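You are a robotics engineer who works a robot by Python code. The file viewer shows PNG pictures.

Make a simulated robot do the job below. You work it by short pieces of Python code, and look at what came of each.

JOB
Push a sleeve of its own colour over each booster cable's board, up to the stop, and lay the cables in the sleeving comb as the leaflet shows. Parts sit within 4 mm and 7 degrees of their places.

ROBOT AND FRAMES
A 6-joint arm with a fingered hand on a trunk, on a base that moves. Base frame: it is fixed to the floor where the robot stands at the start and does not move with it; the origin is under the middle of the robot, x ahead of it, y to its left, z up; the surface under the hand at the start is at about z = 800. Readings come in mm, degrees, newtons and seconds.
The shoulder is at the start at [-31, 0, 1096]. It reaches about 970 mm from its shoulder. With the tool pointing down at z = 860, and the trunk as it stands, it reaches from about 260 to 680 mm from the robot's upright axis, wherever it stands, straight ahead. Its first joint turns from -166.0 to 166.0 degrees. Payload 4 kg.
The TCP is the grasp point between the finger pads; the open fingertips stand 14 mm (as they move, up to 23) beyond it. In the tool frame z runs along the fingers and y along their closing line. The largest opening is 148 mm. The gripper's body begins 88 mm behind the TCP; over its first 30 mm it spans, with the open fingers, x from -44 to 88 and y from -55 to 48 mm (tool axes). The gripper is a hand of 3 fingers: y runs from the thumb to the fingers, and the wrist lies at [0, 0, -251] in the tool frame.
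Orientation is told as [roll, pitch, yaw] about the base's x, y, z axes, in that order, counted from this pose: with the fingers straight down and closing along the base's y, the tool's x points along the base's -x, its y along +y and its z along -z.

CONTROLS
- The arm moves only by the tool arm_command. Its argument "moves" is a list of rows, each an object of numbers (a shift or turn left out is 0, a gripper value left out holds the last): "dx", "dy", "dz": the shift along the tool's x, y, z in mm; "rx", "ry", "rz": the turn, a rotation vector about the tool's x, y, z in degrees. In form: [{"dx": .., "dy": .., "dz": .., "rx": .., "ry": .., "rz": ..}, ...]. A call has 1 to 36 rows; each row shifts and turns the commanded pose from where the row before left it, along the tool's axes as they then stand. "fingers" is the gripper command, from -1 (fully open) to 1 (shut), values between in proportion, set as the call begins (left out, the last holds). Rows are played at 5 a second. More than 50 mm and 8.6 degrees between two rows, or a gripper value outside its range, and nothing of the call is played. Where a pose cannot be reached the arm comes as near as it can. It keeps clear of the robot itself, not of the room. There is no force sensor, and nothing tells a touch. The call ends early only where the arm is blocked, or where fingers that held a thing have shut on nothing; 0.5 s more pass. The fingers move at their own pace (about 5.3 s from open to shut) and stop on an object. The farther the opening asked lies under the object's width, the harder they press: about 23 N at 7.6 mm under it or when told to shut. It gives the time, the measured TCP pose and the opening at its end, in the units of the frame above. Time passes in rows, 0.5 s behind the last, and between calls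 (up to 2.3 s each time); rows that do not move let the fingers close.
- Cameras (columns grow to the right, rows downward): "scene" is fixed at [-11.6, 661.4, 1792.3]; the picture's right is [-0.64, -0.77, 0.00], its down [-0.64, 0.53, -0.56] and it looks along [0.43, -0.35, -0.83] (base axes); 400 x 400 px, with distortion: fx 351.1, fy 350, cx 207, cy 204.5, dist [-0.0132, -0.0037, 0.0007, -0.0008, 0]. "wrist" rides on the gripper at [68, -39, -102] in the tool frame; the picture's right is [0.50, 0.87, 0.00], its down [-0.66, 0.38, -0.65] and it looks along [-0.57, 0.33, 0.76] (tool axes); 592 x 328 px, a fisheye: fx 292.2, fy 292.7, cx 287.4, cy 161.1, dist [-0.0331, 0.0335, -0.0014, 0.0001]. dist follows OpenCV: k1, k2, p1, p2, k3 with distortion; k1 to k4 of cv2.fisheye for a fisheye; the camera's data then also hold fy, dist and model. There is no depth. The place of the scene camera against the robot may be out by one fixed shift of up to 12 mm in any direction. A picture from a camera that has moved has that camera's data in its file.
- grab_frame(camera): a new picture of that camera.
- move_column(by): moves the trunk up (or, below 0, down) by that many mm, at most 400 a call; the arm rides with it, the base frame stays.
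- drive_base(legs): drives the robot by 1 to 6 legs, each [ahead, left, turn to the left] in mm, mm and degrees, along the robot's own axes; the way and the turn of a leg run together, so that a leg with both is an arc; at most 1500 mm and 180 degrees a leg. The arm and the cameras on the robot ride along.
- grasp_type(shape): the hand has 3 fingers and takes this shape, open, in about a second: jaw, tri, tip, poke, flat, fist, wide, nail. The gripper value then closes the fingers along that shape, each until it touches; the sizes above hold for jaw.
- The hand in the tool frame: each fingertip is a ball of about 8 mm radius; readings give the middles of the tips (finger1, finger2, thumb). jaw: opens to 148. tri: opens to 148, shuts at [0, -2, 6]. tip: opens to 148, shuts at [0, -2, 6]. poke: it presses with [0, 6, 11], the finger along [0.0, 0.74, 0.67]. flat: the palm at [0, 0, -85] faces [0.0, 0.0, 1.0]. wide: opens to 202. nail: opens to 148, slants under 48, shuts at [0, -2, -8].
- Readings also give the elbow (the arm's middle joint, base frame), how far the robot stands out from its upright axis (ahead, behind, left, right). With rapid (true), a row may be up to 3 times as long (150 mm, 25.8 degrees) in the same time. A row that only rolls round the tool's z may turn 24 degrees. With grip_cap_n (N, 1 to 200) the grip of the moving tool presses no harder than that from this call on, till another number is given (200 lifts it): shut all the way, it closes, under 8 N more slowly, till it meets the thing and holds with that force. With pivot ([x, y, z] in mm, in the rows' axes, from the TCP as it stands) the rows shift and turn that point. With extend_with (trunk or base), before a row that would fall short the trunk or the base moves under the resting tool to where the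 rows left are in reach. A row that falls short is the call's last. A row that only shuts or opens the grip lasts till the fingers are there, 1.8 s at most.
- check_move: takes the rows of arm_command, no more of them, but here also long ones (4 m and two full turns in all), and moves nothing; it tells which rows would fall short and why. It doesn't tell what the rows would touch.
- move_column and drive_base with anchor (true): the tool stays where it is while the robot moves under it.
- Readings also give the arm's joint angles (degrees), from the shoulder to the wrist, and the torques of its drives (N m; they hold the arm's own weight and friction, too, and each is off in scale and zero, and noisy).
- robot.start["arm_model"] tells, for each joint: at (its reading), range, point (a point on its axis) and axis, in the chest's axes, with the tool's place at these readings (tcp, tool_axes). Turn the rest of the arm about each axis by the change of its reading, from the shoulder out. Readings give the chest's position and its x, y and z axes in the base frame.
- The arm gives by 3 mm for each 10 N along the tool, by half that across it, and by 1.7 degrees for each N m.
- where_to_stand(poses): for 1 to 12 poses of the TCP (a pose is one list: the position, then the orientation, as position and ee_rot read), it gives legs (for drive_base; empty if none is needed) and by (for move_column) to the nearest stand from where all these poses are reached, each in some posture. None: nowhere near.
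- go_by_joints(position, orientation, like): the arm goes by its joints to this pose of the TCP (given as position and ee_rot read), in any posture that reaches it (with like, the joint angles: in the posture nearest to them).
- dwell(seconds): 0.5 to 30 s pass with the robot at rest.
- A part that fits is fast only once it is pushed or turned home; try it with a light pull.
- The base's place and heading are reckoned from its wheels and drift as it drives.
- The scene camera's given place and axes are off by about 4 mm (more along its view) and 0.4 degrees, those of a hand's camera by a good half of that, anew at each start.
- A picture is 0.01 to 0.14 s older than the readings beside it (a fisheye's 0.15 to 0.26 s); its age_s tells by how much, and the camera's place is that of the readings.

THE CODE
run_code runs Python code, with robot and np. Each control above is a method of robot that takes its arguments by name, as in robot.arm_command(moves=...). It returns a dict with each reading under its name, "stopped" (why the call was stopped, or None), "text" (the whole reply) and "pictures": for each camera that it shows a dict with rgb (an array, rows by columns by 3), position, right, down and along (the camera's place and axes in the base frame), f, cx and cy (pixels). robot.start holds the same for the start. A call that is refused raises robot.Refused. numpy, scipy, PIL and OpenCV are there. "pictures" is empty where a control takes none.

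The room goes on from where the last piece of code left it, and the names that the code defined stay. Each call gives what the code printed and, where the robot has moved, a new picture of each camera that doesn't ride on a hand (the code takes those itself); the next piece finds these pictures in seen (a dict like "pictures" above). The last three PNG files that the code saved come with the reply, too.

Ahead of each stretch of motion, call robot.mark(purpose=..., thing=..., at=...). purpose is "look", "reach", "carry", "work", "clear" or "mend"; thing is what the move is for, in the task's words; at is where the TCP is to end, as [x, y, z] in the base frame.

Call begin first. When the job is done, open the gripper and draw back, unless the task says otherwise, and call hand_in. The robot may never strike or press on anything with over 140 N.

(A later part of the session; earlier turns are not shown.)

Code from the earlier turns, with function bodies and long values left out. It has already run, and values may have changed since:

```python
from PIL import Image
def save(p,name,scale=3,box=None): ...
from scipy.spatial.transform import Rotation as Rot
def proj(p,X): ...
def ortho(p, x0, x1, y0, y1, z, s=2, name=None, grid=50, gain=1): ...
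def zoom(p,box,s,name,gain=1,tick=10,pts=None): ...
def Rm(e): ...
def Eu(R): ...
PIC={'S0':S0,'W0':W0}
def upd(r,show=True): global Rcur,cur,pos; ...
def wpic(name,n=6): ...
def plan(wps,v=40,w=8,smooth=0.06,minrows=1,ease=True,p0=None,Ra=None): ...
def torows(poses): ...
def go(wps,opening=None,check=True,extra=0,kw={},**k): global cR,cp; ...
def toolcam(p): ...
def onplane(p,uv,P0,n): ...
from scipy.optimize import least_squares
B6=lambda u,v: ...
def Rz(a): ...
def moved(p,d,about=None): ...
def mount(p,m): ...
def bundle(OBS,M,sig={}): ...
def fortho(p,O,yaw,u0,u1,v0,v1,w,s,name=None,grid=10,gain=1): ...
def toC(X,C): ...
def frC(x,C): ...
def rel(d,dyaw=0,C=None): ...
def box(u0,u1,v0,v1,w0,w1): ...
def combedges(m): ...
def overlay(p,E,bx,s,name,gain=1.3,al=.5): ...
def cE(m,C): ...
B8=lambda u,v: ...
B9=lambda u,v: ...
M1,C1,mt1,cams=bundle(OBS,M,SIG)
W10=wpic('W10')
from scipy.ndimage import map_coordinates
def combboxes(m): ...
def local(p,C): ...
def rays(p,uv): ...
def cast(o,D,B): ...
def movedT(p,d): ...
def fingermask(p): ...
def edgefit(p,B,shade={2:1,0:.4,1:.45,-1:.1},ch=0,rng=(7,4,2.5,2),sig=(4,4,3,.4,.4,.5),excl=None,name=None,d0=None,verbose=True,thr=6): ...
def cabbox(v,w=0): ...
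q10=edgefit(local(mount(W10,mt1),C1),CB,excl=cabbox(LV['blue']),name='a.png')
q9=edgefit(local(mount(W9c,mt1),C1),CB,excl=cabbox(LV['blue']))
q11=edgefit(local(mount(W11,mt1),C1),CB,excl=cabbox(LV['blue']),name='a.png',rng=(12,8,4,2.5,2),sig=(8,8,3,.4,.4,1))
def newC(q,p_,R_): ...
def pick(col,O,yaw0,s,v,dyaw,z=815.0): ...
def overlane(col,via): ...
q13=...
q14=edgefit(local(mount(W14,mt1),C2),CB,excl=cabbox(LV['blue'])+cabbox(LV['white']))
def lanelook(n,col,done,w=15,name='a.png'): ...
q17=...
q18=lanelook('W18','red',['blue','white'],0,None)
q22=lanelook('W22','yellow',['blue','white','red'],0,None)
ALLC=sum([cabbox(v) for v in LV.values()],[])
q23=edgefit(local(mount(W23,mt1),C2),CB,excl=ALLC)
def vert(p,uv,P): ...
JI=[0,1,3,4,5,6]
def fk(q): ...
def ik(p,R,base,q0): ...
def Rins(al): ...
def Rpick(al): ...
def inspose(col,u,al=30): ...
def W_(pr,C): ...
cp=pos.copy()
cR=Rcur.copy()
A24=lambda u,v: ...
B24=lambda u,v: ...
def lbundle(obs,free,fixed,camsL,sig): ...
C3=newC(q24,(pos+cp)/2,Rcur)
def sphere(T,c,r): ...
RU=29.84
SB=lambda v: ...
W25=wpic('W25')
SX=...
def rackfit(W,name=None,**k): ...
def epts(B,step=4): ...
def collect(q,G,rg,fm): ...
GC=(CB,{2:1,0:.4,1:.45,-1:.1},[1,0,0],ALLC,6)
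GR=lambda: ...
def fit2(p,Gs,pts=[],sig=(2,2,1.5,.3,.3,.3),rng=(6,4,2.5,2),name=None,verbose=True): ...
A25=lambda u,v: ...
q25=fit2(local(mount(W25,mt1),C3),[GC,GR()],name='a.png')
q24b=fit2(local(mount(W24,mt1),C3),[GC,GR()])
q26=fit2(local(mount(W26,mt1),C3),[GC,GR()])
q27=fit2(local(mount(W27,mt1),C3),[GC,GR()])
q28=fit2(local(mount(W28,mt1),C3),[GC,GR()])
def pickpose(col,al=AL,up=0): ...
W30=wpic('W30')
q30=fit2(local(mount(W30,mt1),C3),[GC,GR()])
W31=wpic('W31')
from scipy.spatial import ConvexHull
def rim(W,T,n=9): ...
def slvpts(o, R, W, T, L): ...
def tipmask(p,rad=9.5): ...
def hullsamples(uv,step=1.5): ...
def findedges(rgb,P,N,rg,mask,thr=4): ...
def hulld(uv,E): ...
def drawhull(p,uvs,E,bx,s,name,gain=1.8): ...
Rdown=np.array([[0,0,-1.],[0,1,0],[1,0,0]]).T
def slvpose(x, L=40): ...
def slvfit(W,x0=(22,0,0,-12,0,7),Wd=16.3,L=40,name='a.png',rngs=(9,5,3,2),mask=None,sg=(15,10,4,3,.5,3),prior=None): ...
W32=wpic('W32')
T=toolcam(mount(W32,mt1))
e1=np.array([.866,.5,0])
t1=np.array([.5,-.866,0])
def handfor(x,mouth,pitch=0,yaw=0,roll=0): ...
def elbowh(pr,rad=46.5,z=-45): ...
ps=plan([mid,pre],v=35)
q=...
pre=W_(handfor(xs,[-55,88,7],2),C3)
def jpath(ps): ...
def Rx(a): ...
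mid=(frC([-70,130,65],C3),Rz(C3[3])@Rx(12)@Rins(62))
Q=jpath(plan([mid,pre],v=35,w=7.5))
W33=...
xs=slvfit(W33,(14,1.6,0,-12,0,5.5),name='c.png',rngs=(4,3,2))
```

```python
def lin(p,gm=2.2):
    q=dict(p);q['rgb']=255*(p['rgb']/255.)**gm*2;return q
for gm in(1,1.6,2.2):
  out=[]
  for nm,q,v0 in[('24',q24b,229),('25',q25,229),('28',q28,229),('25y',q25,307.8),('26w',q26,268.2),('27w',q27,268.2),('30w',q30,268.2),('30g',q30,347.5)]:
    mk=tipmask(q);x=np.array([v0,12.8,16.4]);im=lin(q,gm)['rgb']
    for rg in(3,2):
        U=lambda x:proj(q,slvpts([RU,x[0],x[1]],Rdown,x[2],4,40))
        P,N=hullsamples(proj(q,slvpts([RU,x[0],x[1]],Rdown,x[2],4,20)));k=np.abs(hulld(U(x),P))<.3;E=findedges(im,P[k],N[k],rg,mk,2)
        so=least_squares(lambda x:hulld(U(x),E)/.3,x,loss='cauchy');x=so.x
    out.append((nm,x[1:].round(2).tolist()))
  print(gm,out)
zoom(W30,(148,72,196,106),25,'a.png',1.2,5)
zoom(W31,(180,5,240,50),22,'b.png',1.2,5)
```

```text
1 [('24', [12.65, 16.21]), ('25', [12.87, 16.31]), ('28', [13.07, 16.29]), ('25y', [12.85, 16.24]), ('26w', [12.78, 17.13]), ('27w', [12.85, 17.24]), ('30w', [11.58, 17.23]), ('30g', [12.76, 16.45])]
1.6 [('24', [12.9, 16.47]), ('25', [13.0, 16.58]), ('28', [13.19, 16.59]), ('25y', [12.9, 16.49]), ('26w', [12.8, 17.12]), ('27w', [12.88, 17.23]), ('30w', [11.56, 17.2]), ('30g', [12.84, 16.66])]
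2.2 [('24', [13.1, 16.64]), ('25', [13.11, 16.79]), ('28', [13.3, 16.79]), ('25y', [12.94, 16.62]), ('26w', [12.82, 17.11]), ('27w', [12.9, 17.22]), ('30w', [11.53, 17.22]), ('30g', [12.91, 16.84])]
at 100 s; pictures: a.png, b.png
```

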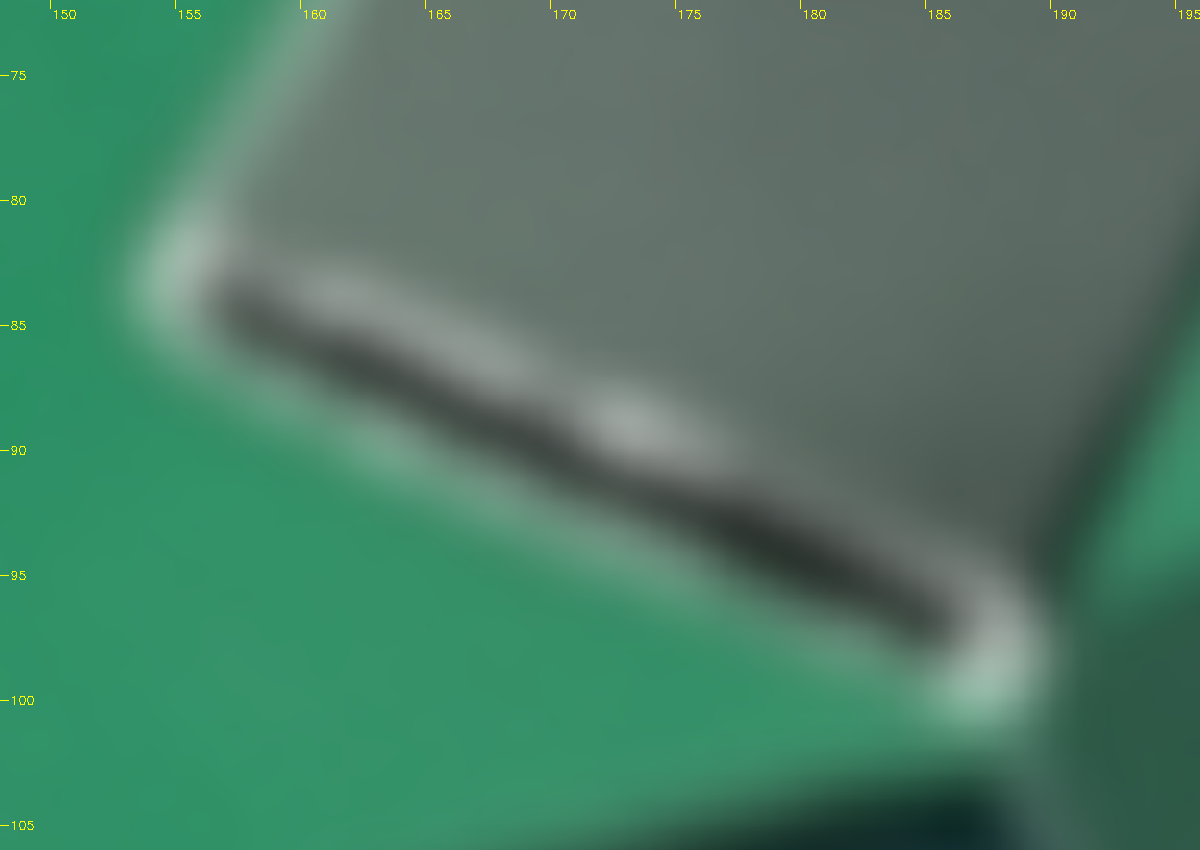

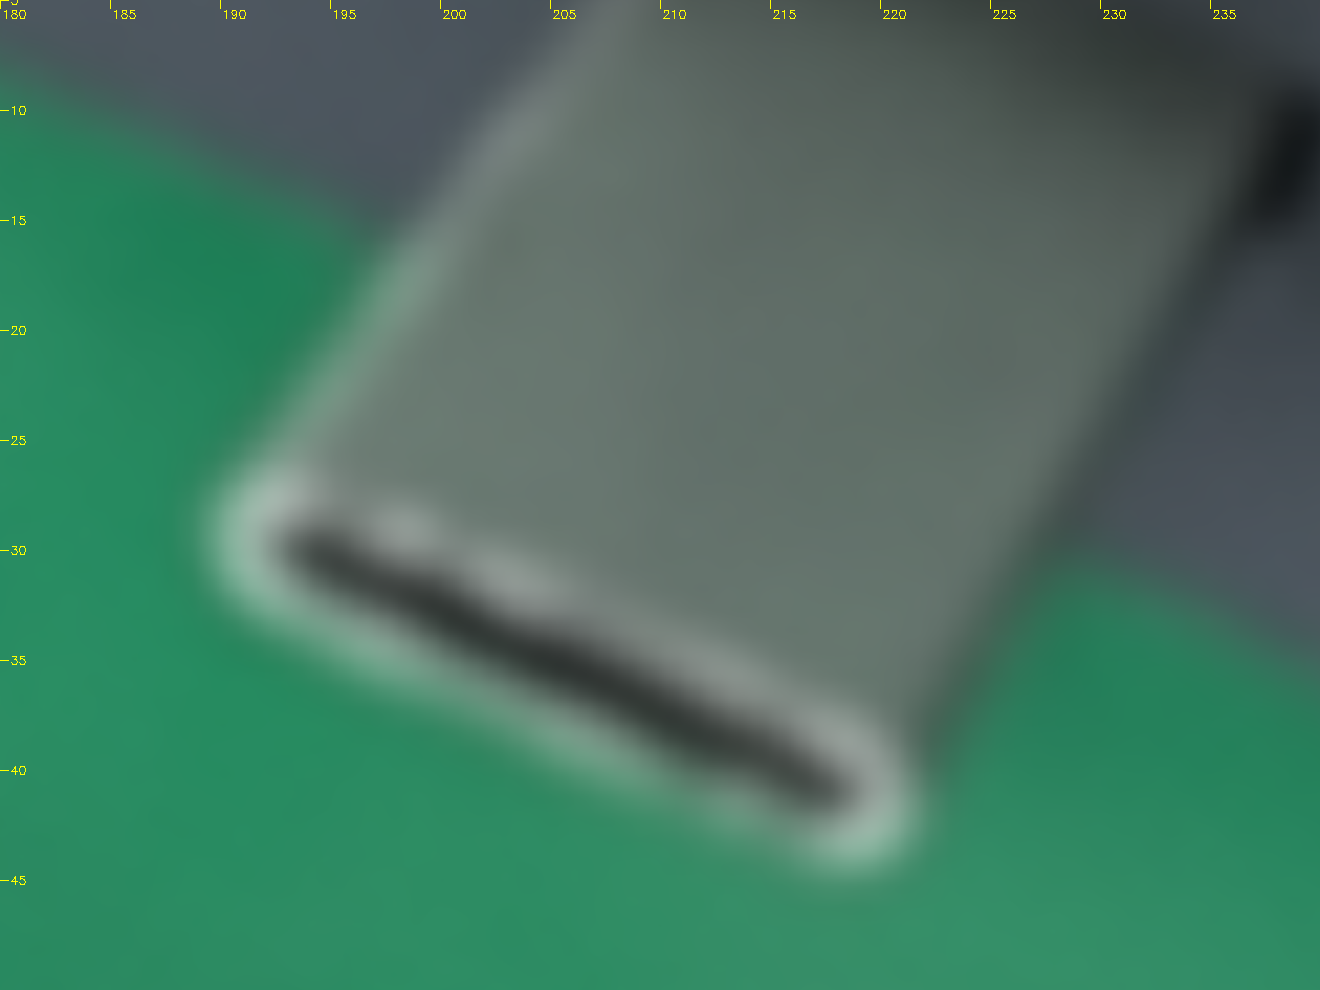

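```python
def combboxes(m):
    B=[(m['uf'],m['D'],-m['Wd'],m['Wd'],-m['H'],0),(m['D']-m['tw'],m['D'],-m['Wd'],m['Wd'],0,m['hw'])]
    for k in range(4):
        c=(k-1.5)*60
        for s in(-1,1):
            B.append((0.5,m['ub1'],*sorted([c+s*m['g'],c+s*m['vb']]),0,m['hb']))
            B.append((m['uc0'],m['uc1'],*sorted([c+m['of']+s*m['vf'],c+m['of']+s*(m['vf']+m['tf'])]),0,m['hf']))
            B.append((m['ua0'],m['ua1'],*sorted([c+m['oa']+s*m['vfa'],c+m['oa']+s*(m['vfa']+m['tf'])]),0,m['hf']))
    return np.array(B)
rackboxes=lambda m:np.array([(m['ru']-m['rh'],m['ru']+m['rh'],m['rv'],m['rv']+200,-m['H'],m['rw'])])
def frac(B,X):
    out=[]
    for x in X:
        f=(x-B[:,0::2])/(B[:,1::2]-B[:,0::2]);ok=((f>-1e-6)&(f<1+1e-6)).all(1)&(((np.abs(f)<1e-6)|(np.abs(f-1)<1e-6)).sum(1)>=2);i=np.where(ok)[0][0];out.append((i,f[i]))
    return np.array([o[0] for o in out],int),np.array([o[1] for o in out]).reshape(-1,3)
MM={k:float(M1[k]) for k in 'D Wd H tw hw ub1 g vb hb uc0 uc1 of vf tf hf ua1 oa vfa'.split()};MM.update(uf=-.7,ua0=16,ru=RU,rh=15.9,rv=209.5,rw=-12.8)
Q0={'10':q10,'11':q11,'9c':q9,'13':q13,'14':q14,'17':q17,'18':q18,'22':q22,'23':q23,'24':q24b,'25':q25,'28':q28,'30':q30,'33':local(mount(W33,mt1),C3),'32':local(mount(W32,mt1),C3)}
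Q0={k:lin(v) for k,v in Q0.items()};FM={k:fingermask(v) for k,v in Q0.items()};ds={k:np.zeros(6) for k in Q0};ds['33'][:3]=[0,2,1]
Gc=lambda m:(combboxes(m),{2:1,0:.4,1:.45,-1:.1},[1,0,0],ALLC,5)
Gr=lambda m:(rackboxes(m),{-1:1,2:.55,0:.1,1:.1},[0,1,0],SX,1)
keys=list(MM);m0=np.array([MM[k] for k in keys]);pn=list(Q0)
from scipy.sparse import lil_matrix
for rg in(3,2,1.5):
    Dt={}
    for n in pn:
        q=movedT(Q0[n],ds[n]);Dt[n]=[]
        for G in(Gc(MM),Gr(MM)):
            X,tg,nn=collect(q,G,rg,FM[n]);Dt[n].append((*frac(G[0],X),tg,nn))
    def res(x):
        m=dict(zip(keys,x));Bs=(combboxes(m),rackboxes(m));o=[]
        for j,n in enumerate(pn):
            d=x[len(keys)+6*j:][:6];q=movedT(Q0[n],d)
            for B,(i,f,tg,nn) in zip(Bs,Dt[n]):
                if len(i):o.append(((proj(q,B[i][:,0::2]*(1-f)+B[i][:,1::2]*f)-tg)*nn).sum(1)/.4)
            o.append(d/np.array([3,3,3,.4,.4,.4]))
        return np.concatenate(o+[(x[:len(keys)]-m0)/3])
    so=least_squares(res,np.r_[[MM[k] for k in keys],np.concatenate([ds[n] for n in pn])],loss='cauchy',max_nfev=30)
    MM=dict(zip(keys,so.x));ds={n:so.x[len(keys)+6*j:][:6] for j,n in enumerate(pn)};print('mad',np.median(np.abs(so.fun))*.4)
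print({k:round(float(v),2) for k,v in MM.items()})
QQ={n:movedT(Q0[n],ds[n]) for n in pn}
for n in pn:print(n,ds[n].round(2),QQ[n]['tcp'].round(1),Eu(QQ[n]['R']).round(2));QQ[n]['rgb']=PIC['W'+n]['rgb']
ims=[ortho(QQ[n],-50,5,77,99,6.3,14,None,5,1.5) for n in ('10','17','18','23','33')];Image.fromarray(np.hstack(ims)).save('a.png')
```

```text
mad 0.11318773825925199
mad 0.12345412481224181
mad 0.12624583635093686
{'D': 163.98, 'Wd': 124.75, 'H': 34.51, 'tw': 7.4, 'hw': 11.36, 'ub1': 8.27, 'g': 3.03, 'vb': 17.78, 'hb': 10.92, 'uc0': 88.27, 'uc1': 108.52, 'of': -0.23, 'vf': 15.14, 'tf': 2.26, 'hf': 7.49, 'ua1': 36.63, 'oa': -0.04, 'vfa': 15.18, 'uf': -0.35, 'ua0': 16.16, 'ru': 29.22, 'rh': 15.92, 'rv': 210.28, 'rw': -12.73}
10 [ 1.2   0.54  1.05 -0.08  0.47  0.  ] [66.9 81.7 81.3] [ 2.3700e+00  7.0000e-02 -1.7949e+02]
11 [ 1.27  0.59  0.97 -0.11  0.52  0.  ] [66.6 84.  80.1] [ 2.3000e+00  5.0000e-02 -1.7972e+02]
9c [ 0.96  0.13  0.91  0.07  0.58 -0.01] [65.8 82.2 16.7] [ 2.1700e+00  5.0000e-02 -1.7952e+02]
13 [ 1.1   0.27  0.43 -0.29  0.61 -0.02] [62.4 23.4 31.5] [ 3.000e-02 -4.000e-02 -1.799e+02]
14 [ 0.7   0.07  0.56 -0.2   0.6   0.12] [62.7 19.6 16.3] [-2.000e-01  1.300e-01  1.765e+02]
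17 [ 0.67  0.23  0.82 -0.26  0.48  0.24] [ 63.1 -37.6  31.1] [  0.22  -0.35 179.84]
18 [ 0.65  0.09  0.75 -0.23  0.52  0.18] [ 64.4 -39.8  17.1] [-8.0000e-02  4.0000e-02  1.7802e+02]
22 [ 0.36 -0.05  0.52 -0.21  0.71  0.05] [ 63.5 -99.   18.2] [ 1.4000e-01 -4.3000e-01  1.7634e+02]
23 [ 0.06 -0.22  0.12  0.05  0.47 -0.07] [ 62.6 -97.8  71.9] [ 1.7000e-01 -2.9000e-01  1.7643e+02]
24 [0.96 1.51 1.36 0.03 0.09 0.03] [ 33.4 216.3  49.1] [  -0.52  -30.39 -179.94]
25 [ 0.96  1.71  0.91 -0.03 -0.05  0.21] [ 33.5 218.9  11.8] [  -0.22  -30.1  -179.69]
28 [ 0.97  1.82  0.96 -0.09 -0.03  0.25] [ 34.7 218.2  17.3] [-1.7000e-01 -3.0030e+01 -1.7967e+02]
30 [ 0.61  1.71  0.81 -0.05 -0.26  0.29] [ 32.8 216.4  12.9] [ 1.0000e-02 -2.6240e+01 -1.7972e+02]
33 [-0.52  1.5   2.35  0.02  0.21  0.29] [-97.9  77.   10.8] [ -7.16  70.79 172.13]
32 [ 0.3   1.52  3.09 -0.03  0.25  0.42] [ 31.9 216.1  51.5] [ 4.0000e-02 -2.6450e+01 -1.7979e+02]
at 100 s; pictures: a.png
```

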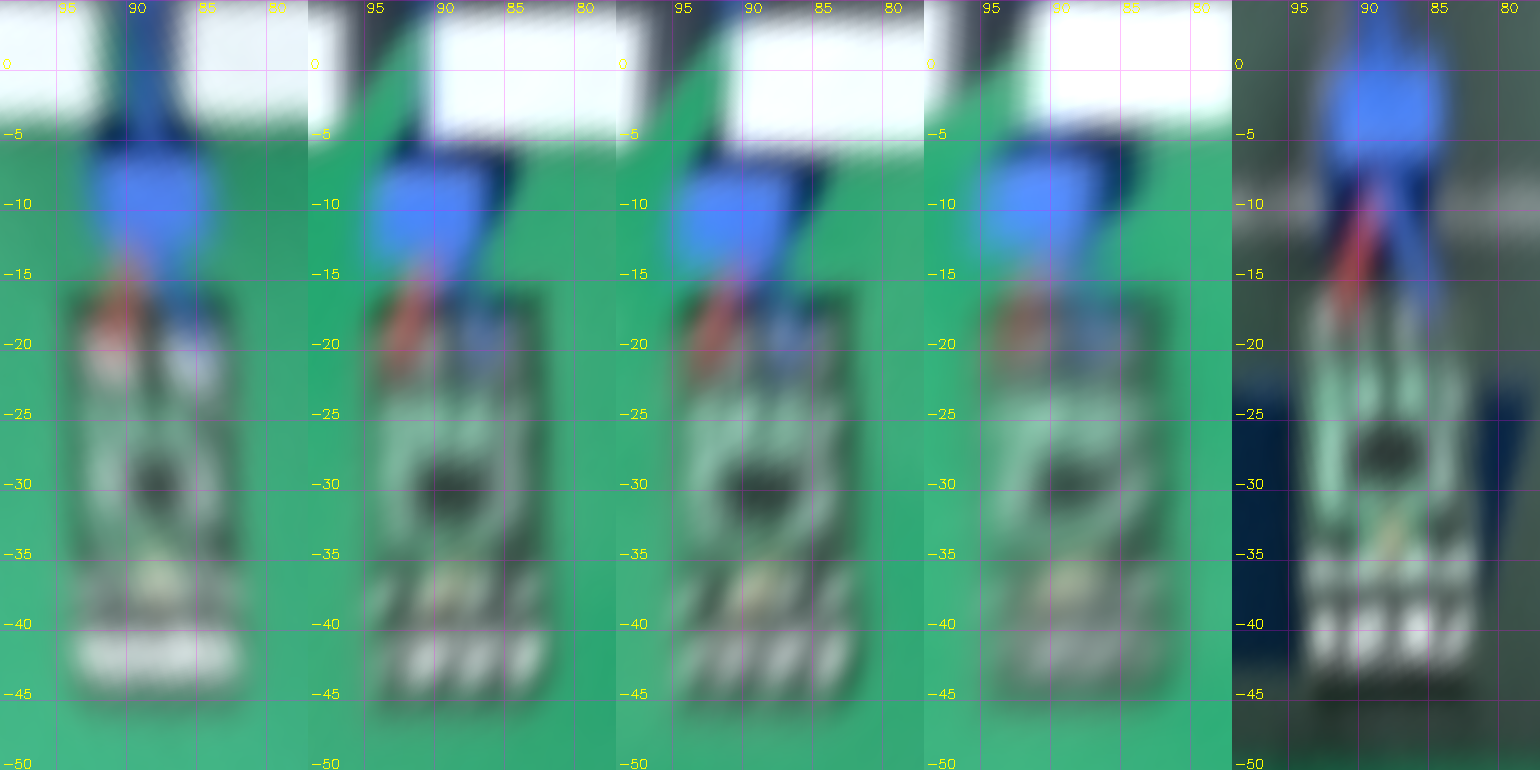

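```python
CB=combboxes(MM);GC=Gc(MM);GRr=Gr(MM)
x32=slvfit(lin(W32),(16.6,1.6,0,-12,0,5.5),Wd=16.9,name=None,rngs=(3,2))
x33=slvfit(lin(W33),x32-[3,0,0,0,0,0],Wd=16.9,name='c.png',rngs=(2,2),prior=x32,sg=(10,2,1,.3,.15,.15))
def slvC(q,x):
    o,Rs=slvpose(x);R=q['R']@Rs;m=q['tcp']+q['R']@(o+40*Rs[:,0]);e=Rot.from_matrix(R).as_euler('ZYX',degrees=True)
    print('mouth',m.round(2),'yaw,pitch,roll',e.round(1));return m,e
slvC(QQ['33'],x33)
def elbowh(pr,rad=38,z=-38): return (pr[0]+pr[1]@np.array([-.866*rad,.5*rad,z]))[2]+34
for pt in(0,2,4):print(pt,elbowh(handfor(x33,[-45,88,6.1],pt)))
```

```text
sleeve [ 17.8    1.91  -1.5  -12.25  -0.06   5.47] n 79 mad 0.12 sd [0.34 0.39 1.05 0.2  0.42 0.36] mouth [ 10.5 -13.4  38.9]
sleeve [ 13.26   0.42  -2.38 -12.16  -0.11   5.89] n 31 mad 0.13 sd [0.21 1.18 1.39 0.34 0.17 0.19] mouth [  7.7 -12.4  39.2]
mouth [-58.08  88.87   5.73] yaw,pitch,roll [-0.4  5.8  0. ]
0 16.99588170067362
2 19.96620679023956
4 22.961061805458513
at 100 s; pictures: c.png
```

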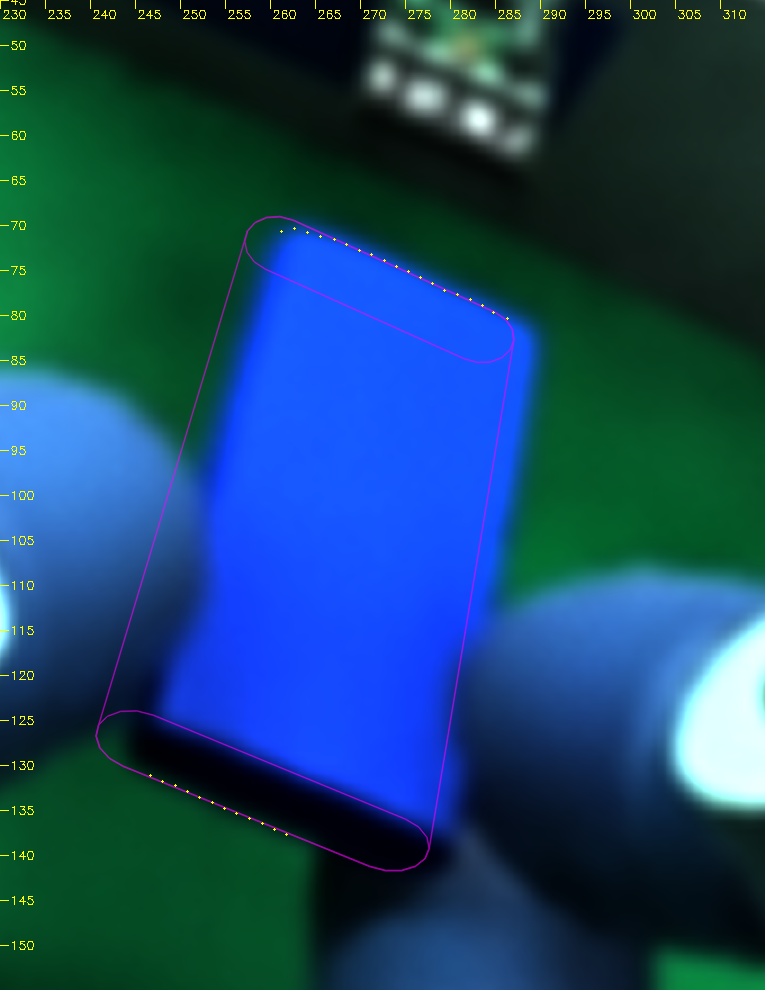

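```python
x33=slvfit(lin(W33),[14.5,-0.5,-1.5,-11.6,0,5.5],Wd=16.9,name='c.png',rngs=(3,2,2),prior=x32,sg=(10,4,2,1,.2,.3))
slvC(QQ['33'],x33)
```

```text
sleeve [16.58  0.95 -1.78 -9.12 -5.88  0.96] n 70 mad 0.1 sd [0.52 0.49 0.95 0.35 0.86 0.66] mouth [ 5.5 -9.6 45.1]
mouth [-53.32  86.12   1.6 ] yaw,pitch,roll [-0.   2.5  0.6]
at 100 s; pictures: c.png
```

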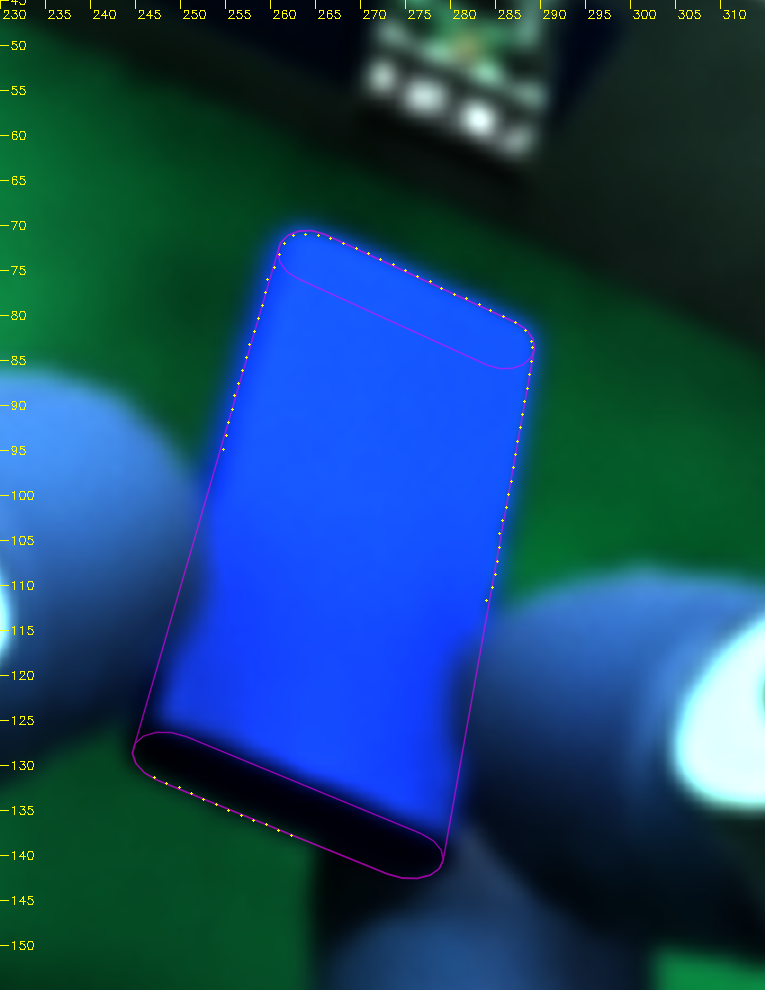

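```python
def nullc(W,uv):
    L=lin(W)['rgb'];c=L[uv[1]-3:uv[1]+4,uv[0]-3:uv[0]+4].mean((0,1));c/=np.linalg.norm(c);return L-(L@c)[...,None]*c
rob=lambda e:np.sign(e)*np.sqrt(np.log1p(e*e))
def slvfit(W,x0,prior,sg,Wd=17,name='c.png',rngs=(5,3,2),mask=None,L=40):
    T=toolcam(mount(W,mt1));mk=tipmask(mount(W,mt1));x=np.array(x0,float);pr=np.array(prior,float);sg=np.array(sg,float)
    if mask is not None:mk=mk|mask
    U=lambda x:proj(T,slvpts(*slvpose(x),Wd,4,L));im=nullc(W,U(x).mean(0).astype(int))
    for rg in rngs:
        P,N=hullsamples(U(x));E=findedges(im,P,N,rg,mk,1)
        so=least_squares(lambda x:np.r_[rob(hulld(U(x),E)/(.35*rg))*.35*rg/.7,(x-pr)/sg],x,x_scale=sg,diff_step=1e-4);x=so.x
    o,R=slvpose(x);e=hulld(U(x),E);print('sleeve',x.round(2),'n',len(E),'mad',np.median(np.abs(e)).round(2),'mean',np.median(e).round(2),'mouth',(o+L*R[:,0]).round(1))
    uv=U(x)
    if name:drawhull(W,[uv[ConvexHull(uv).vertices],uv[:18],uv[18:]],E,(230,15,325,155),8,name,1.4)
    return x
x32=slvfit(W32,x32,[17,2,0,-12,0,5.5],(10,5,3,2,.5,2),name='a.png')
x33=slvfit(W33,[14.5,-0.5,-1.5,-11.6,0.1,5.5],x32,(10,4,2,.4,.15,.2))
slvC(QQ['33'],x33)
```

```text
sleeve [ 18.13   2.03  -1.2  -12.24  -0.06   5.62] n 80 mad 0.12 mean -0.0 mouth [ 10.6 -13.5  38.7]
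sleeve [ 12.52  -0.88  -2.61 -11.2   -0.18   5.84] n 70 mad 0.22 mean -0.08 mouth [  7.3 -10.7  39.4]
mouth [-58.12  87.16   5.18] yaw,pitch,roll [-1.7  6.5 -0.3]
at 100 s; pictures: a.png, c.png
```

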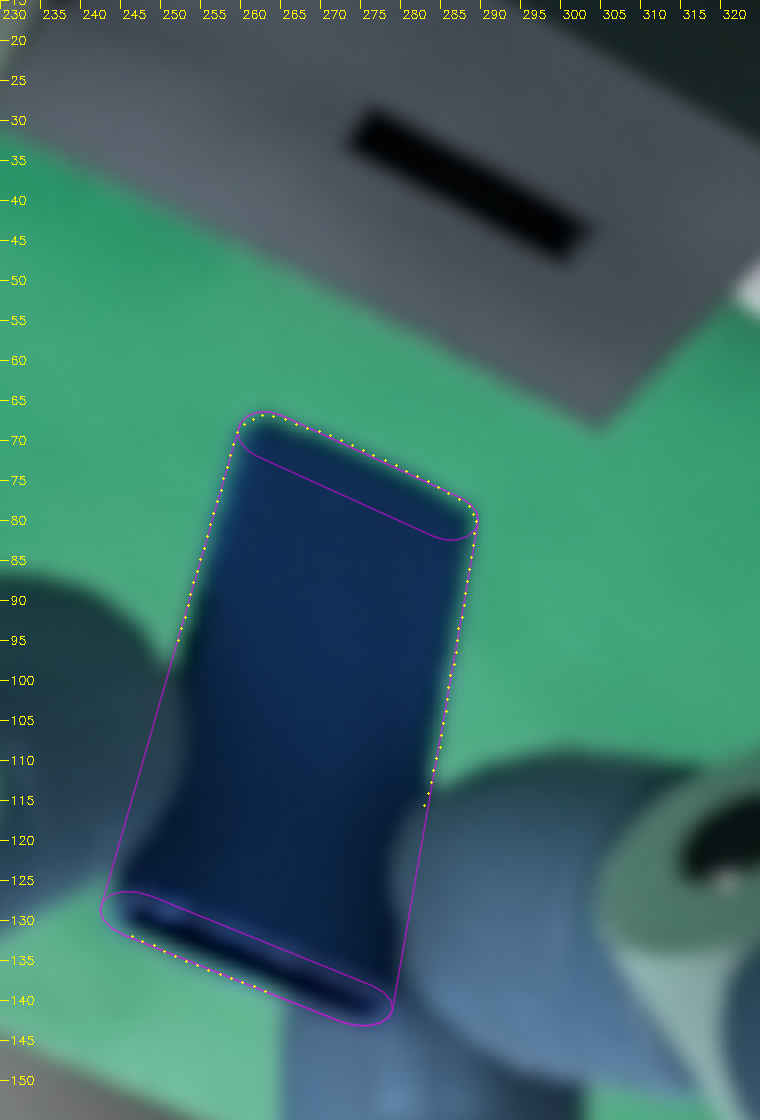

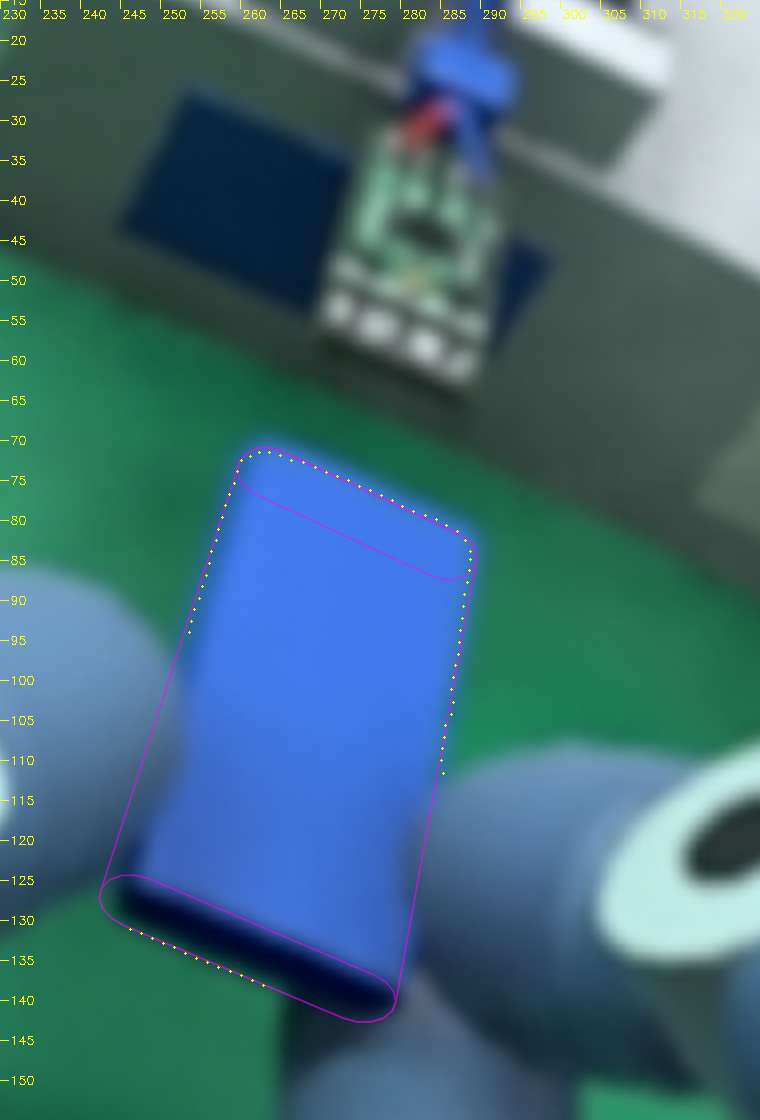

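```python
def prof(W,a,b,s=np.arange(-4,4.01,.5)):
    a=np.array(a,float);b=np.array(b,float);t=(b-a)/np.linalg.norm(b-a);n=np.array([-t[1],t[0]]);P=np.linspace(a,b,40)[:,None]+s[None,:,None]*n
    return np.stack([map_coordinates(W['rgb'][...,c],[P[...,1],P[...,0]],order=3).mean(0) for c in range(3)])
np.set_printoptions(linewidth=200,suppress=True)
print(np.arange(-4,4.01,.5))
for W,a,b in[(W33,(267,71.3),(285,79.3)),(W32,(266,68),(285,76.5)),(W33,proj(QQ['33'],np.array([-.35,68,0])),proj(QQ['33'],np.array([-.35,52,0]))),(W25,proj(QQ['25'],np.array([90,124.75,0])),proj(QQ['25'],np.array([125,124.75,0]))),(W10,proj(QQ['10'],np.array([40,124.75,0])),proj(QQ['10'],np.array([65,124.75,0])))]:
    print(prof(W,a,b).round(0))
```

```text
[-4.  -3.5 -3.  -2.5 -2.  -1.5 -1.  -0.5  0.   0.5  1.   1.5  2.   2.5  3.   3.5  4. ]
[[ 17.  17.  17.  17.  18.  21.  25.  30.  35.  40.  44.  46.  47.  47.  47.  47.  47.]
 [ 70.  70.  69.  69.  70.  71.  73.  77.  81.  84.  87.  88.  89.  89.  89.  88.  88.]
 [ 49.  50.  53.  57.  64.  75.  88. 105. 121. 136. 148. 157. 163. 166. 168. 168. 169.]]
[[ 47.  48.  48.  48.  48.  45.  40.  34.  26.  19.  13.  10.   9.  10.  11.  12.  12.]
 [119. 119. 119. 117. 114. 107.  98.  85.  71.  58.  46.  38.  34.  33.  33.  32.  32.]
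 [ 89.  89.  90.  90.  90.  87.  83.  77.  70.  64.  59.  56.  56.  58.  59.  60.  60.]]
[[144. 144. 144. 144. 143. 140. 135. 126. 113.  98.  82.  68.  59.  54.  52.  51.  51.]
 [151. 150. 150. 150. 150. 148. 143. 135. 123. 108.  94.  81.  73.  69.  67.  67.  67.]
 [154. 153. 153. 153. 152. 150. 145. 136. 123. 107.  92.  78.  69.  64.  63.  62.  62.]]
[[ 54.  54.  54.  55.  59.  65.  77.  91. 106. 119. 128. 134. 137. 138. 138. 137. 137.]
 [ 66.  66.  67.  67.  70.  76.  87. 100. 114. 127. 135. 141. 143. 144. 144. 144. 143.]
 [ 63.  63.  63.  64.  68.  74.  85. 100. 115. 128. 137. 143. 146. 147. 147. 147. 147.]]
[[ 35.  35.  38.  43.  52.  66.  83. 101. 118. 131. 140. 145. 147. 147. 147. 147. 147.]
 [ 85.  84.  84.  85.  90.  98. 110. 123. 135. 144. 150. 153. 155. 155. 155. 154. 154.]
 [ 65.  65.  66.  69.  76.  87. 101. 117. 132. 144. 152. 156. 158. 159. 159. 158. 158.]]
at 100 s; pictures: none, as the robot has not moved
```

```python
def lin(p,gm=1.6):
    q=dict(p);q['rgb']=255*(p['rgb']/255.)**gm*1.4;return q
for n in pn:Q0[n]['rgb']=lin(PIC['W'+n])['rgb']
for rg in(2,1.5):
    Dt={}
    for n in pn:
        q=movedT(Q0[n],ds[n]);Dt[n]=[]
        for G in(Gc(MM),Gr(MM)):
            X,tg,nn=collect(q,G,rg,FM[n]);Dt[n].append((*frac(G[0],X),tg,nn))
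    so=least_squares(res,np.r_[[MM[k] for k in keys],np.concatenate([ds[n] for n in pn])],loss='cauchy',max_nfev=30)
    MM=dict(zip(keys,so.x));ds={n:so.x[len(keys)+6*j:][:6] for j,n in enumerate(pn)};print('mad',np.median(np.abs(so.fun))*.4)
print({k:round(float(v),2) for k,v in MM.items()})
QQ={n:movedT(Q0[n],ds[n]) for n in pn}
for n in pn:QQ[n]['rgb']=PIC['W'+n]['rgb']
for n in('10','18','30','33'):print(n,ds[n].round(2),QQ[n]['tcp'].round(1),Eu(QQ[n]['R']).round(2))
CB=combboxes(MM);GC=Gc(MM);GRr=Gr(MM)
ims=[ortho(QQ[n],-50,5,77,99,6.8,14,None,5,1.5) for n in ('10','17','18','23','33')];Image.fromarray(np.hstack(ims)).save('b.png')
x32=slvfit(W32,x32,[17,2,0,-12,0,5.5],(10,5,3,2,.5,2),Wd=16.6,name='a.png')
x33=slvfit(W33,[14.5,-0.5,-1.5,-11.6,0.1,5.5],x32,(10,4,2,.4,.15,.2),Wd=16.6)
slvC(QQ['33'],x33)
```

```text
mad 0.12255520465985642
mad 0.12841613468908905
{'D': 164.36, 'Wd': 124.92, 'H': 34.1, 'tw': 7.59, 'hw': 11.31, 'ub1': 8.64, 'g': 2.91, 'vb': 17.79, 'hb': 10.86, 'uc0': 88.52, 'uc1': 108.58, 'of': -0.24, 'vf': 15.07, 'tf': 2.31, 'hf': 7.26, 'ua1': 36.59, 'oa': -0.06, 'vfa': 15.14, 'uf': -0.3, 'ua0': 16.46, 'ru': 29.61, 'rh': 15.88, 'rv': 210.23, 'rw': -12.69}
10 [ 1.32  0.47  1.   -0.04  0.42 -0.01] [67.  81.6 81.3] [   2.33    0.12 -179.5 ]
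18 [ 0.77  0.15  0.71 -0.23  0.42  0.2 ] [ 64.5 -39.7  17.1] [ -0.08   0.14 178.05]
30 [ 0.72  1.35  0.66 -0.04 -0.21  0.27] [ 32.9 216.   12.8] [  -0.01  -26.29 -179.72]
33 [-0.48  1.52  2.65  0.07  0.29  0.32] [-97.9  77.   11. ] [ -7.3   70.7  172.04]
sleeve [ 17.51   2.    -2.   -12.25   0.21   5.67] n 79 mad 0.13 mean 0.11 mouth [ 10.5 -13.5  38.7]
sleeve [ 12.66  -0.72  -4.26 -11.25   0.16   5.89] n 70 mad 0.17 mean 0.1 mouth [  7.7 -10.8  39.2]
mouth [-58.1   87.35   5.87] yaw,pitch,roll [-1.5  6.5 -1.9]
at 100 s; pictures: b.png, a.png, c.png
```

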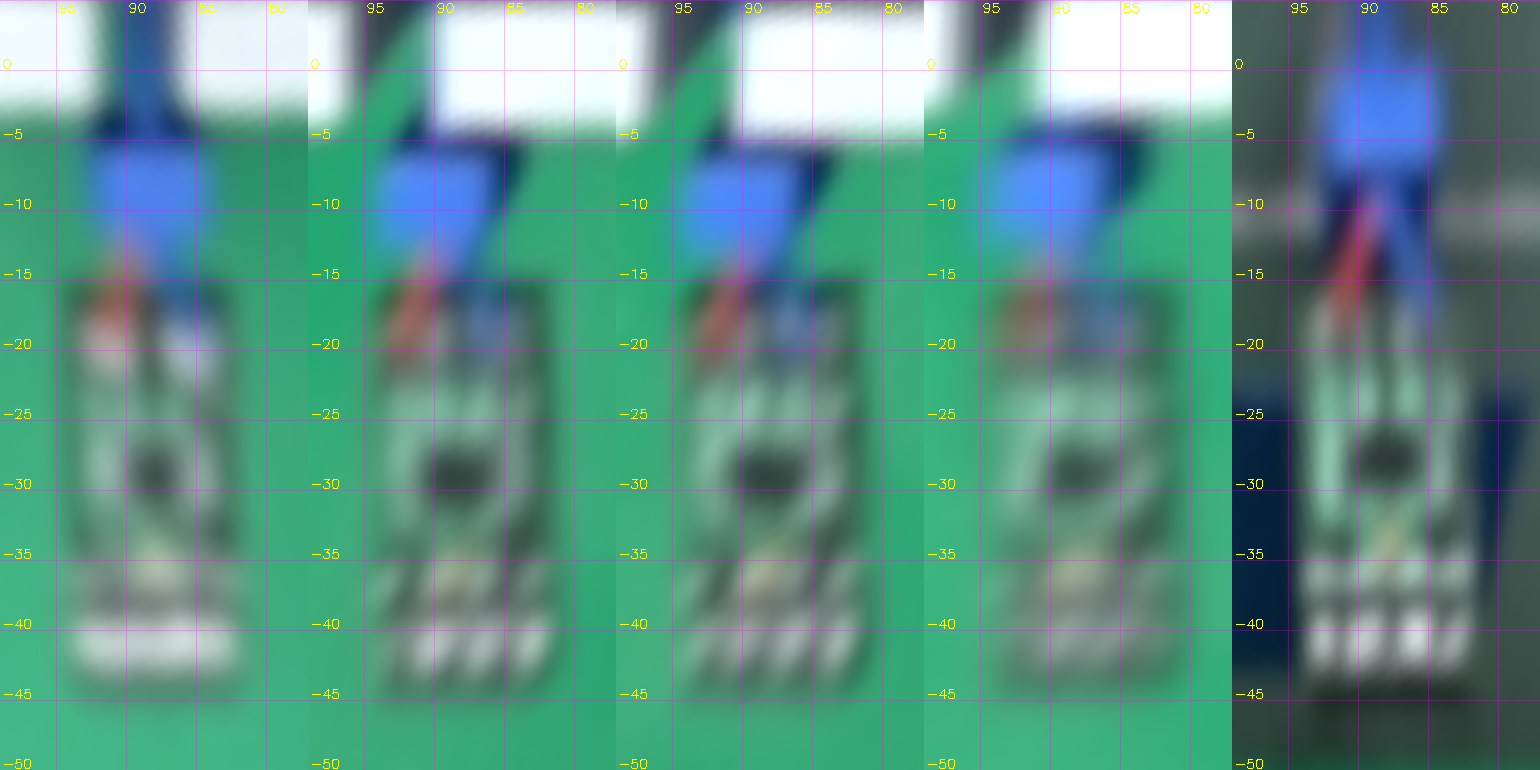

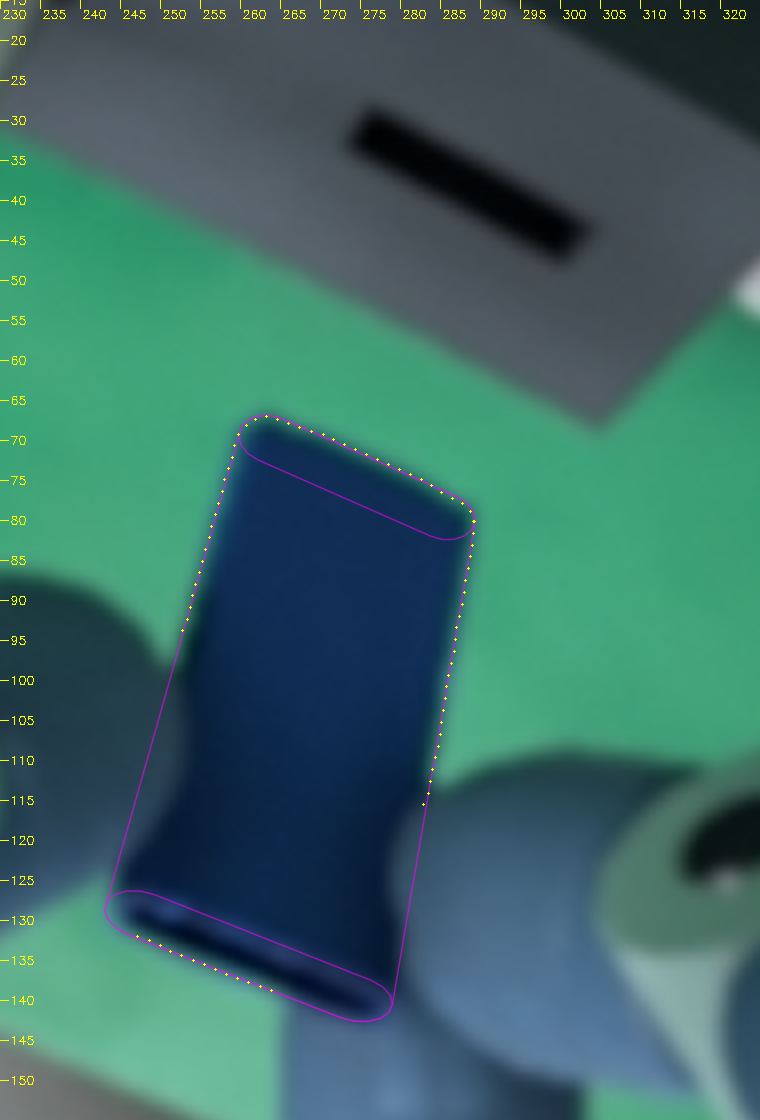

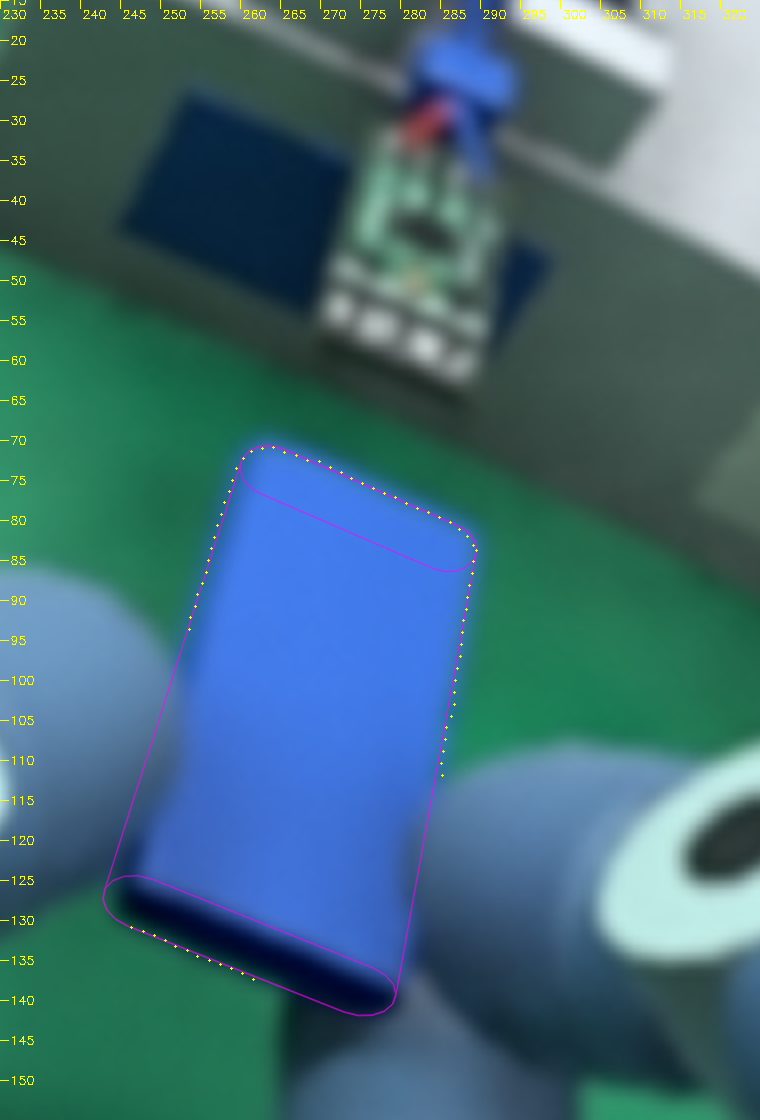

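```python
def servo(q,pr):
    Rk=Rz(C3[3]);return (cp+Rk@(pr[0]-q['tcp']),Rk@pr[1]@q['R'].T@Rk.T@cR)
dI=ds['33'].copy()
def boardE(u,v,w=6.15): return box(u,u+29.5,v-6,v+6,w-.8,w+.8)
def inslook(n,x,prior=None,sg=(6,3,2,.4,.15,.3),mask=None,rngs=(4,3,2),v=87.9):
    W=wpic(n);p=lin(local(mount(W,mt1),C3));p=movedT(p,dI)
    q=fit2(p,[GC],sig=(1,1,1,.15,.15,.15),rng=(4,2.5,1.5));q['rgb']=W['rgb']
    x=slvfit(W,x,x if prior is None else prior,sg,Wd=16.6,mask=mask,rngs=rngs);m,e=slvC(q,x)
    ortho(q,-62,12,v-16,v+16,6.95,13,'b.png',5,1.4)
    return q,x
robot.mark(purpose='work',thing='blue sleeve',at=[float(x) for x in frC([-50,77,8],C3)])
r=go([servo(QQ['33'],handfor(x33,[-47.8,87.9,6.2],2.5,0,-.5))],v=4,w=2,extra=3)
q34,x34=inslook('W34',x33)
```

```text
{'stopped': None, 't': 101.0, 'position': [343.5, 399.6, 841.6], 'ee_rot': [-14.4, 75.1, 174.3], 'gripper_width': 16.2, 'fingertips': [[2.9, 2.9, 6.4], [-5.9, 1.7, 4.9], [0.3, -25.8, 6.6]], 'joint angles': [57.9, 55.4, 0.0, 130.0, 112.9, 86.5, -92.7], 'joint torques': [2.82, -11.78, 0.37, 0.78, 0.1, 1.12, -0.14], 'robot x, y, heading': [-15.7, 647.9, -0.4]}
rows 7 err [-0.2 -1.7  0.2] [ 0.  -0.2 -0.1]
fit n [140] mad 0.19 d [-0.19  0.02 -1.06 -0.01  0.02 -0.04] tcp [-86.42  75.12   8.39] rot [-14.37  74.78 166.22] sd [0.38 0.23 0.29 0.08 0.1  0.11]
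sleeve [ 16.61   4.34  -0.94 -11.92  -0.08   6.79] n 73 mad 0.27 mean -0.04 mouth [  9.3 -14.4  37.8]
mouth [-47.54  89.63   8.74] yaw,pitch,roll [ 4.3 -2.   2.6]
at 101 s; pictures: scene, c.png, b.png
```

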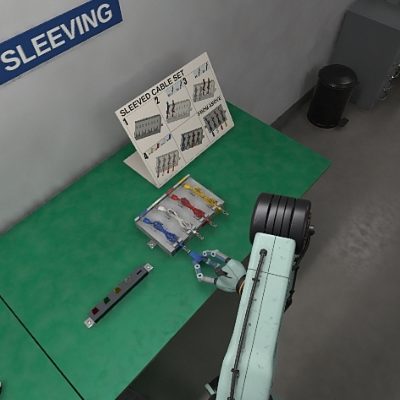

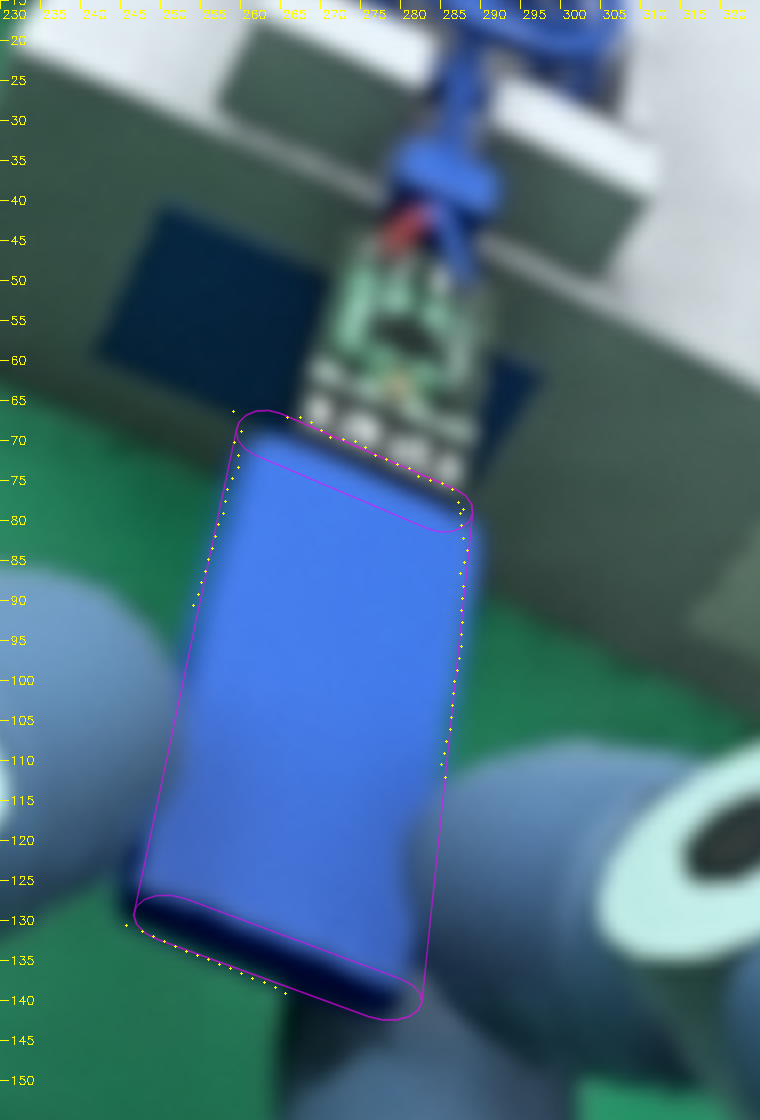

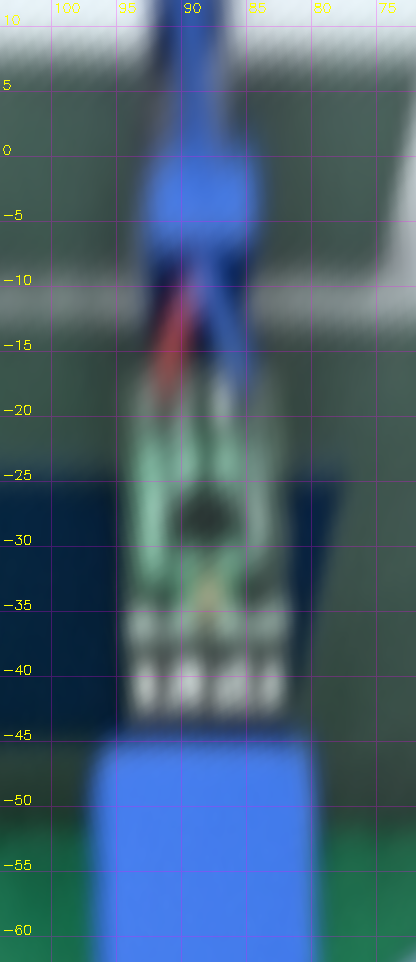

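```python
CH={'blue':[0,-1,1],'red':[1,-1,0],'yellow':[1,0,-1],'white':[1,0,0]}
def edges1(I,P,N,rg,mask,thr):
    ok=(P[:,1]>2);P,N=P[ok],N[ok];ok=mask[P[:,1].astype(int),P[:,0].astype(int)]==0;P,N=P[ok],N[ok]
    s=np.arange(-rg-1,rg+1.01,.125);Pn=P[:,None]+s[None,:,None]*N[:,None]
    pr=map_coordinates(I,[Pn[...,1],Pn[...,0]],order=3,mode='nearest');G=-(pr[:,16:]-pr[:,:-16])/2;s=s[8:-8]
    if len(P)==0:return P
    j=G.argmax(1);k=(j>0)&(j<len(s)-1)&(G.max(1)>thr);return P[k]+s[j[k],None]*N[k]
def slvfit2(W,col,x0,prior,sg,Wd=16.4,name='c.png',rngs=(4,3,2),L=40):
    T=toolcam(mount(W,mt1));mk=tipmask(mount(W,mt1));x=np.array(x0,float);pr=np.array(prior,float);sg=np.array(sg,float)
    U=lambda x:proj(T,slvpts(*slvpose(x),Wd,4,L));Li=lin(W)['rgb'];ch=np.array(CH[col],float)
    for rg in rngs:
        P,N=hullsamples(U(x));rear=N[:,1]>.8;front=N[:,1]<-.8;side=~rear&~front
        E=np.vstack([edges1(Li@ch,P[front],N[front],rg,mk,2),edges1(W['rgb']@ch,P[side],N[side],rg,mk,2),edges1(Li@np.array([.5,-1,0]),P[rear],N[rear],rg,mk,1)])
        so=least_squares(lambda x:np.r_[rob(hulld(U(x),E)/(.35*rg))*.35*rg/.7,(x-pr)/sg],x,x_scale=sg);x=so.x
    o,R=slvpose(x);e=hulld(U(x),E);print('sleeve',x.round(2),'n',len(E),'mad',np.median(np.abs(e)).round(2),'mean',np.median(e).round(2),'mouth',(o+L*R[:,0]).round(1))
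    uv=U(x)
    if name:drawhull(W,[uv[ConvexHull(uv).vertices],uv[:18],uv[18:]],E,(230,15,325,155),8,name,1.4)
    return x
x33=slvfit2(W33,'blue',[14,.5,-2,-12,.2,5.7],x32,(10,4,2,.4,.15,.2),name='a.png')
x34=slvfit2(W34,'blue',x33,x32,(10,4,2,.4,.15,.2));slvC(QQ['33'],x33);slvC(q34,x34)
```

```text
sleeve [ 13.08  -1.32  -4.75 -11.51   0.17   5.9 ] n 71 mad 0.22 mean 0.2 mouth [  7.9 -10.7  39.1]
Traceback (most recent call last):
  File "code67", line 21, in <module>
    x34=slvfit2(W34,'blue',x33,x32,(10,4,2,.4,.15,.2));slvC(QQ['33'],x33);slvC(q34,x34)
                ^^^
NameError: name 'W34' is not defined
at 101 s; pictures: a.png
```

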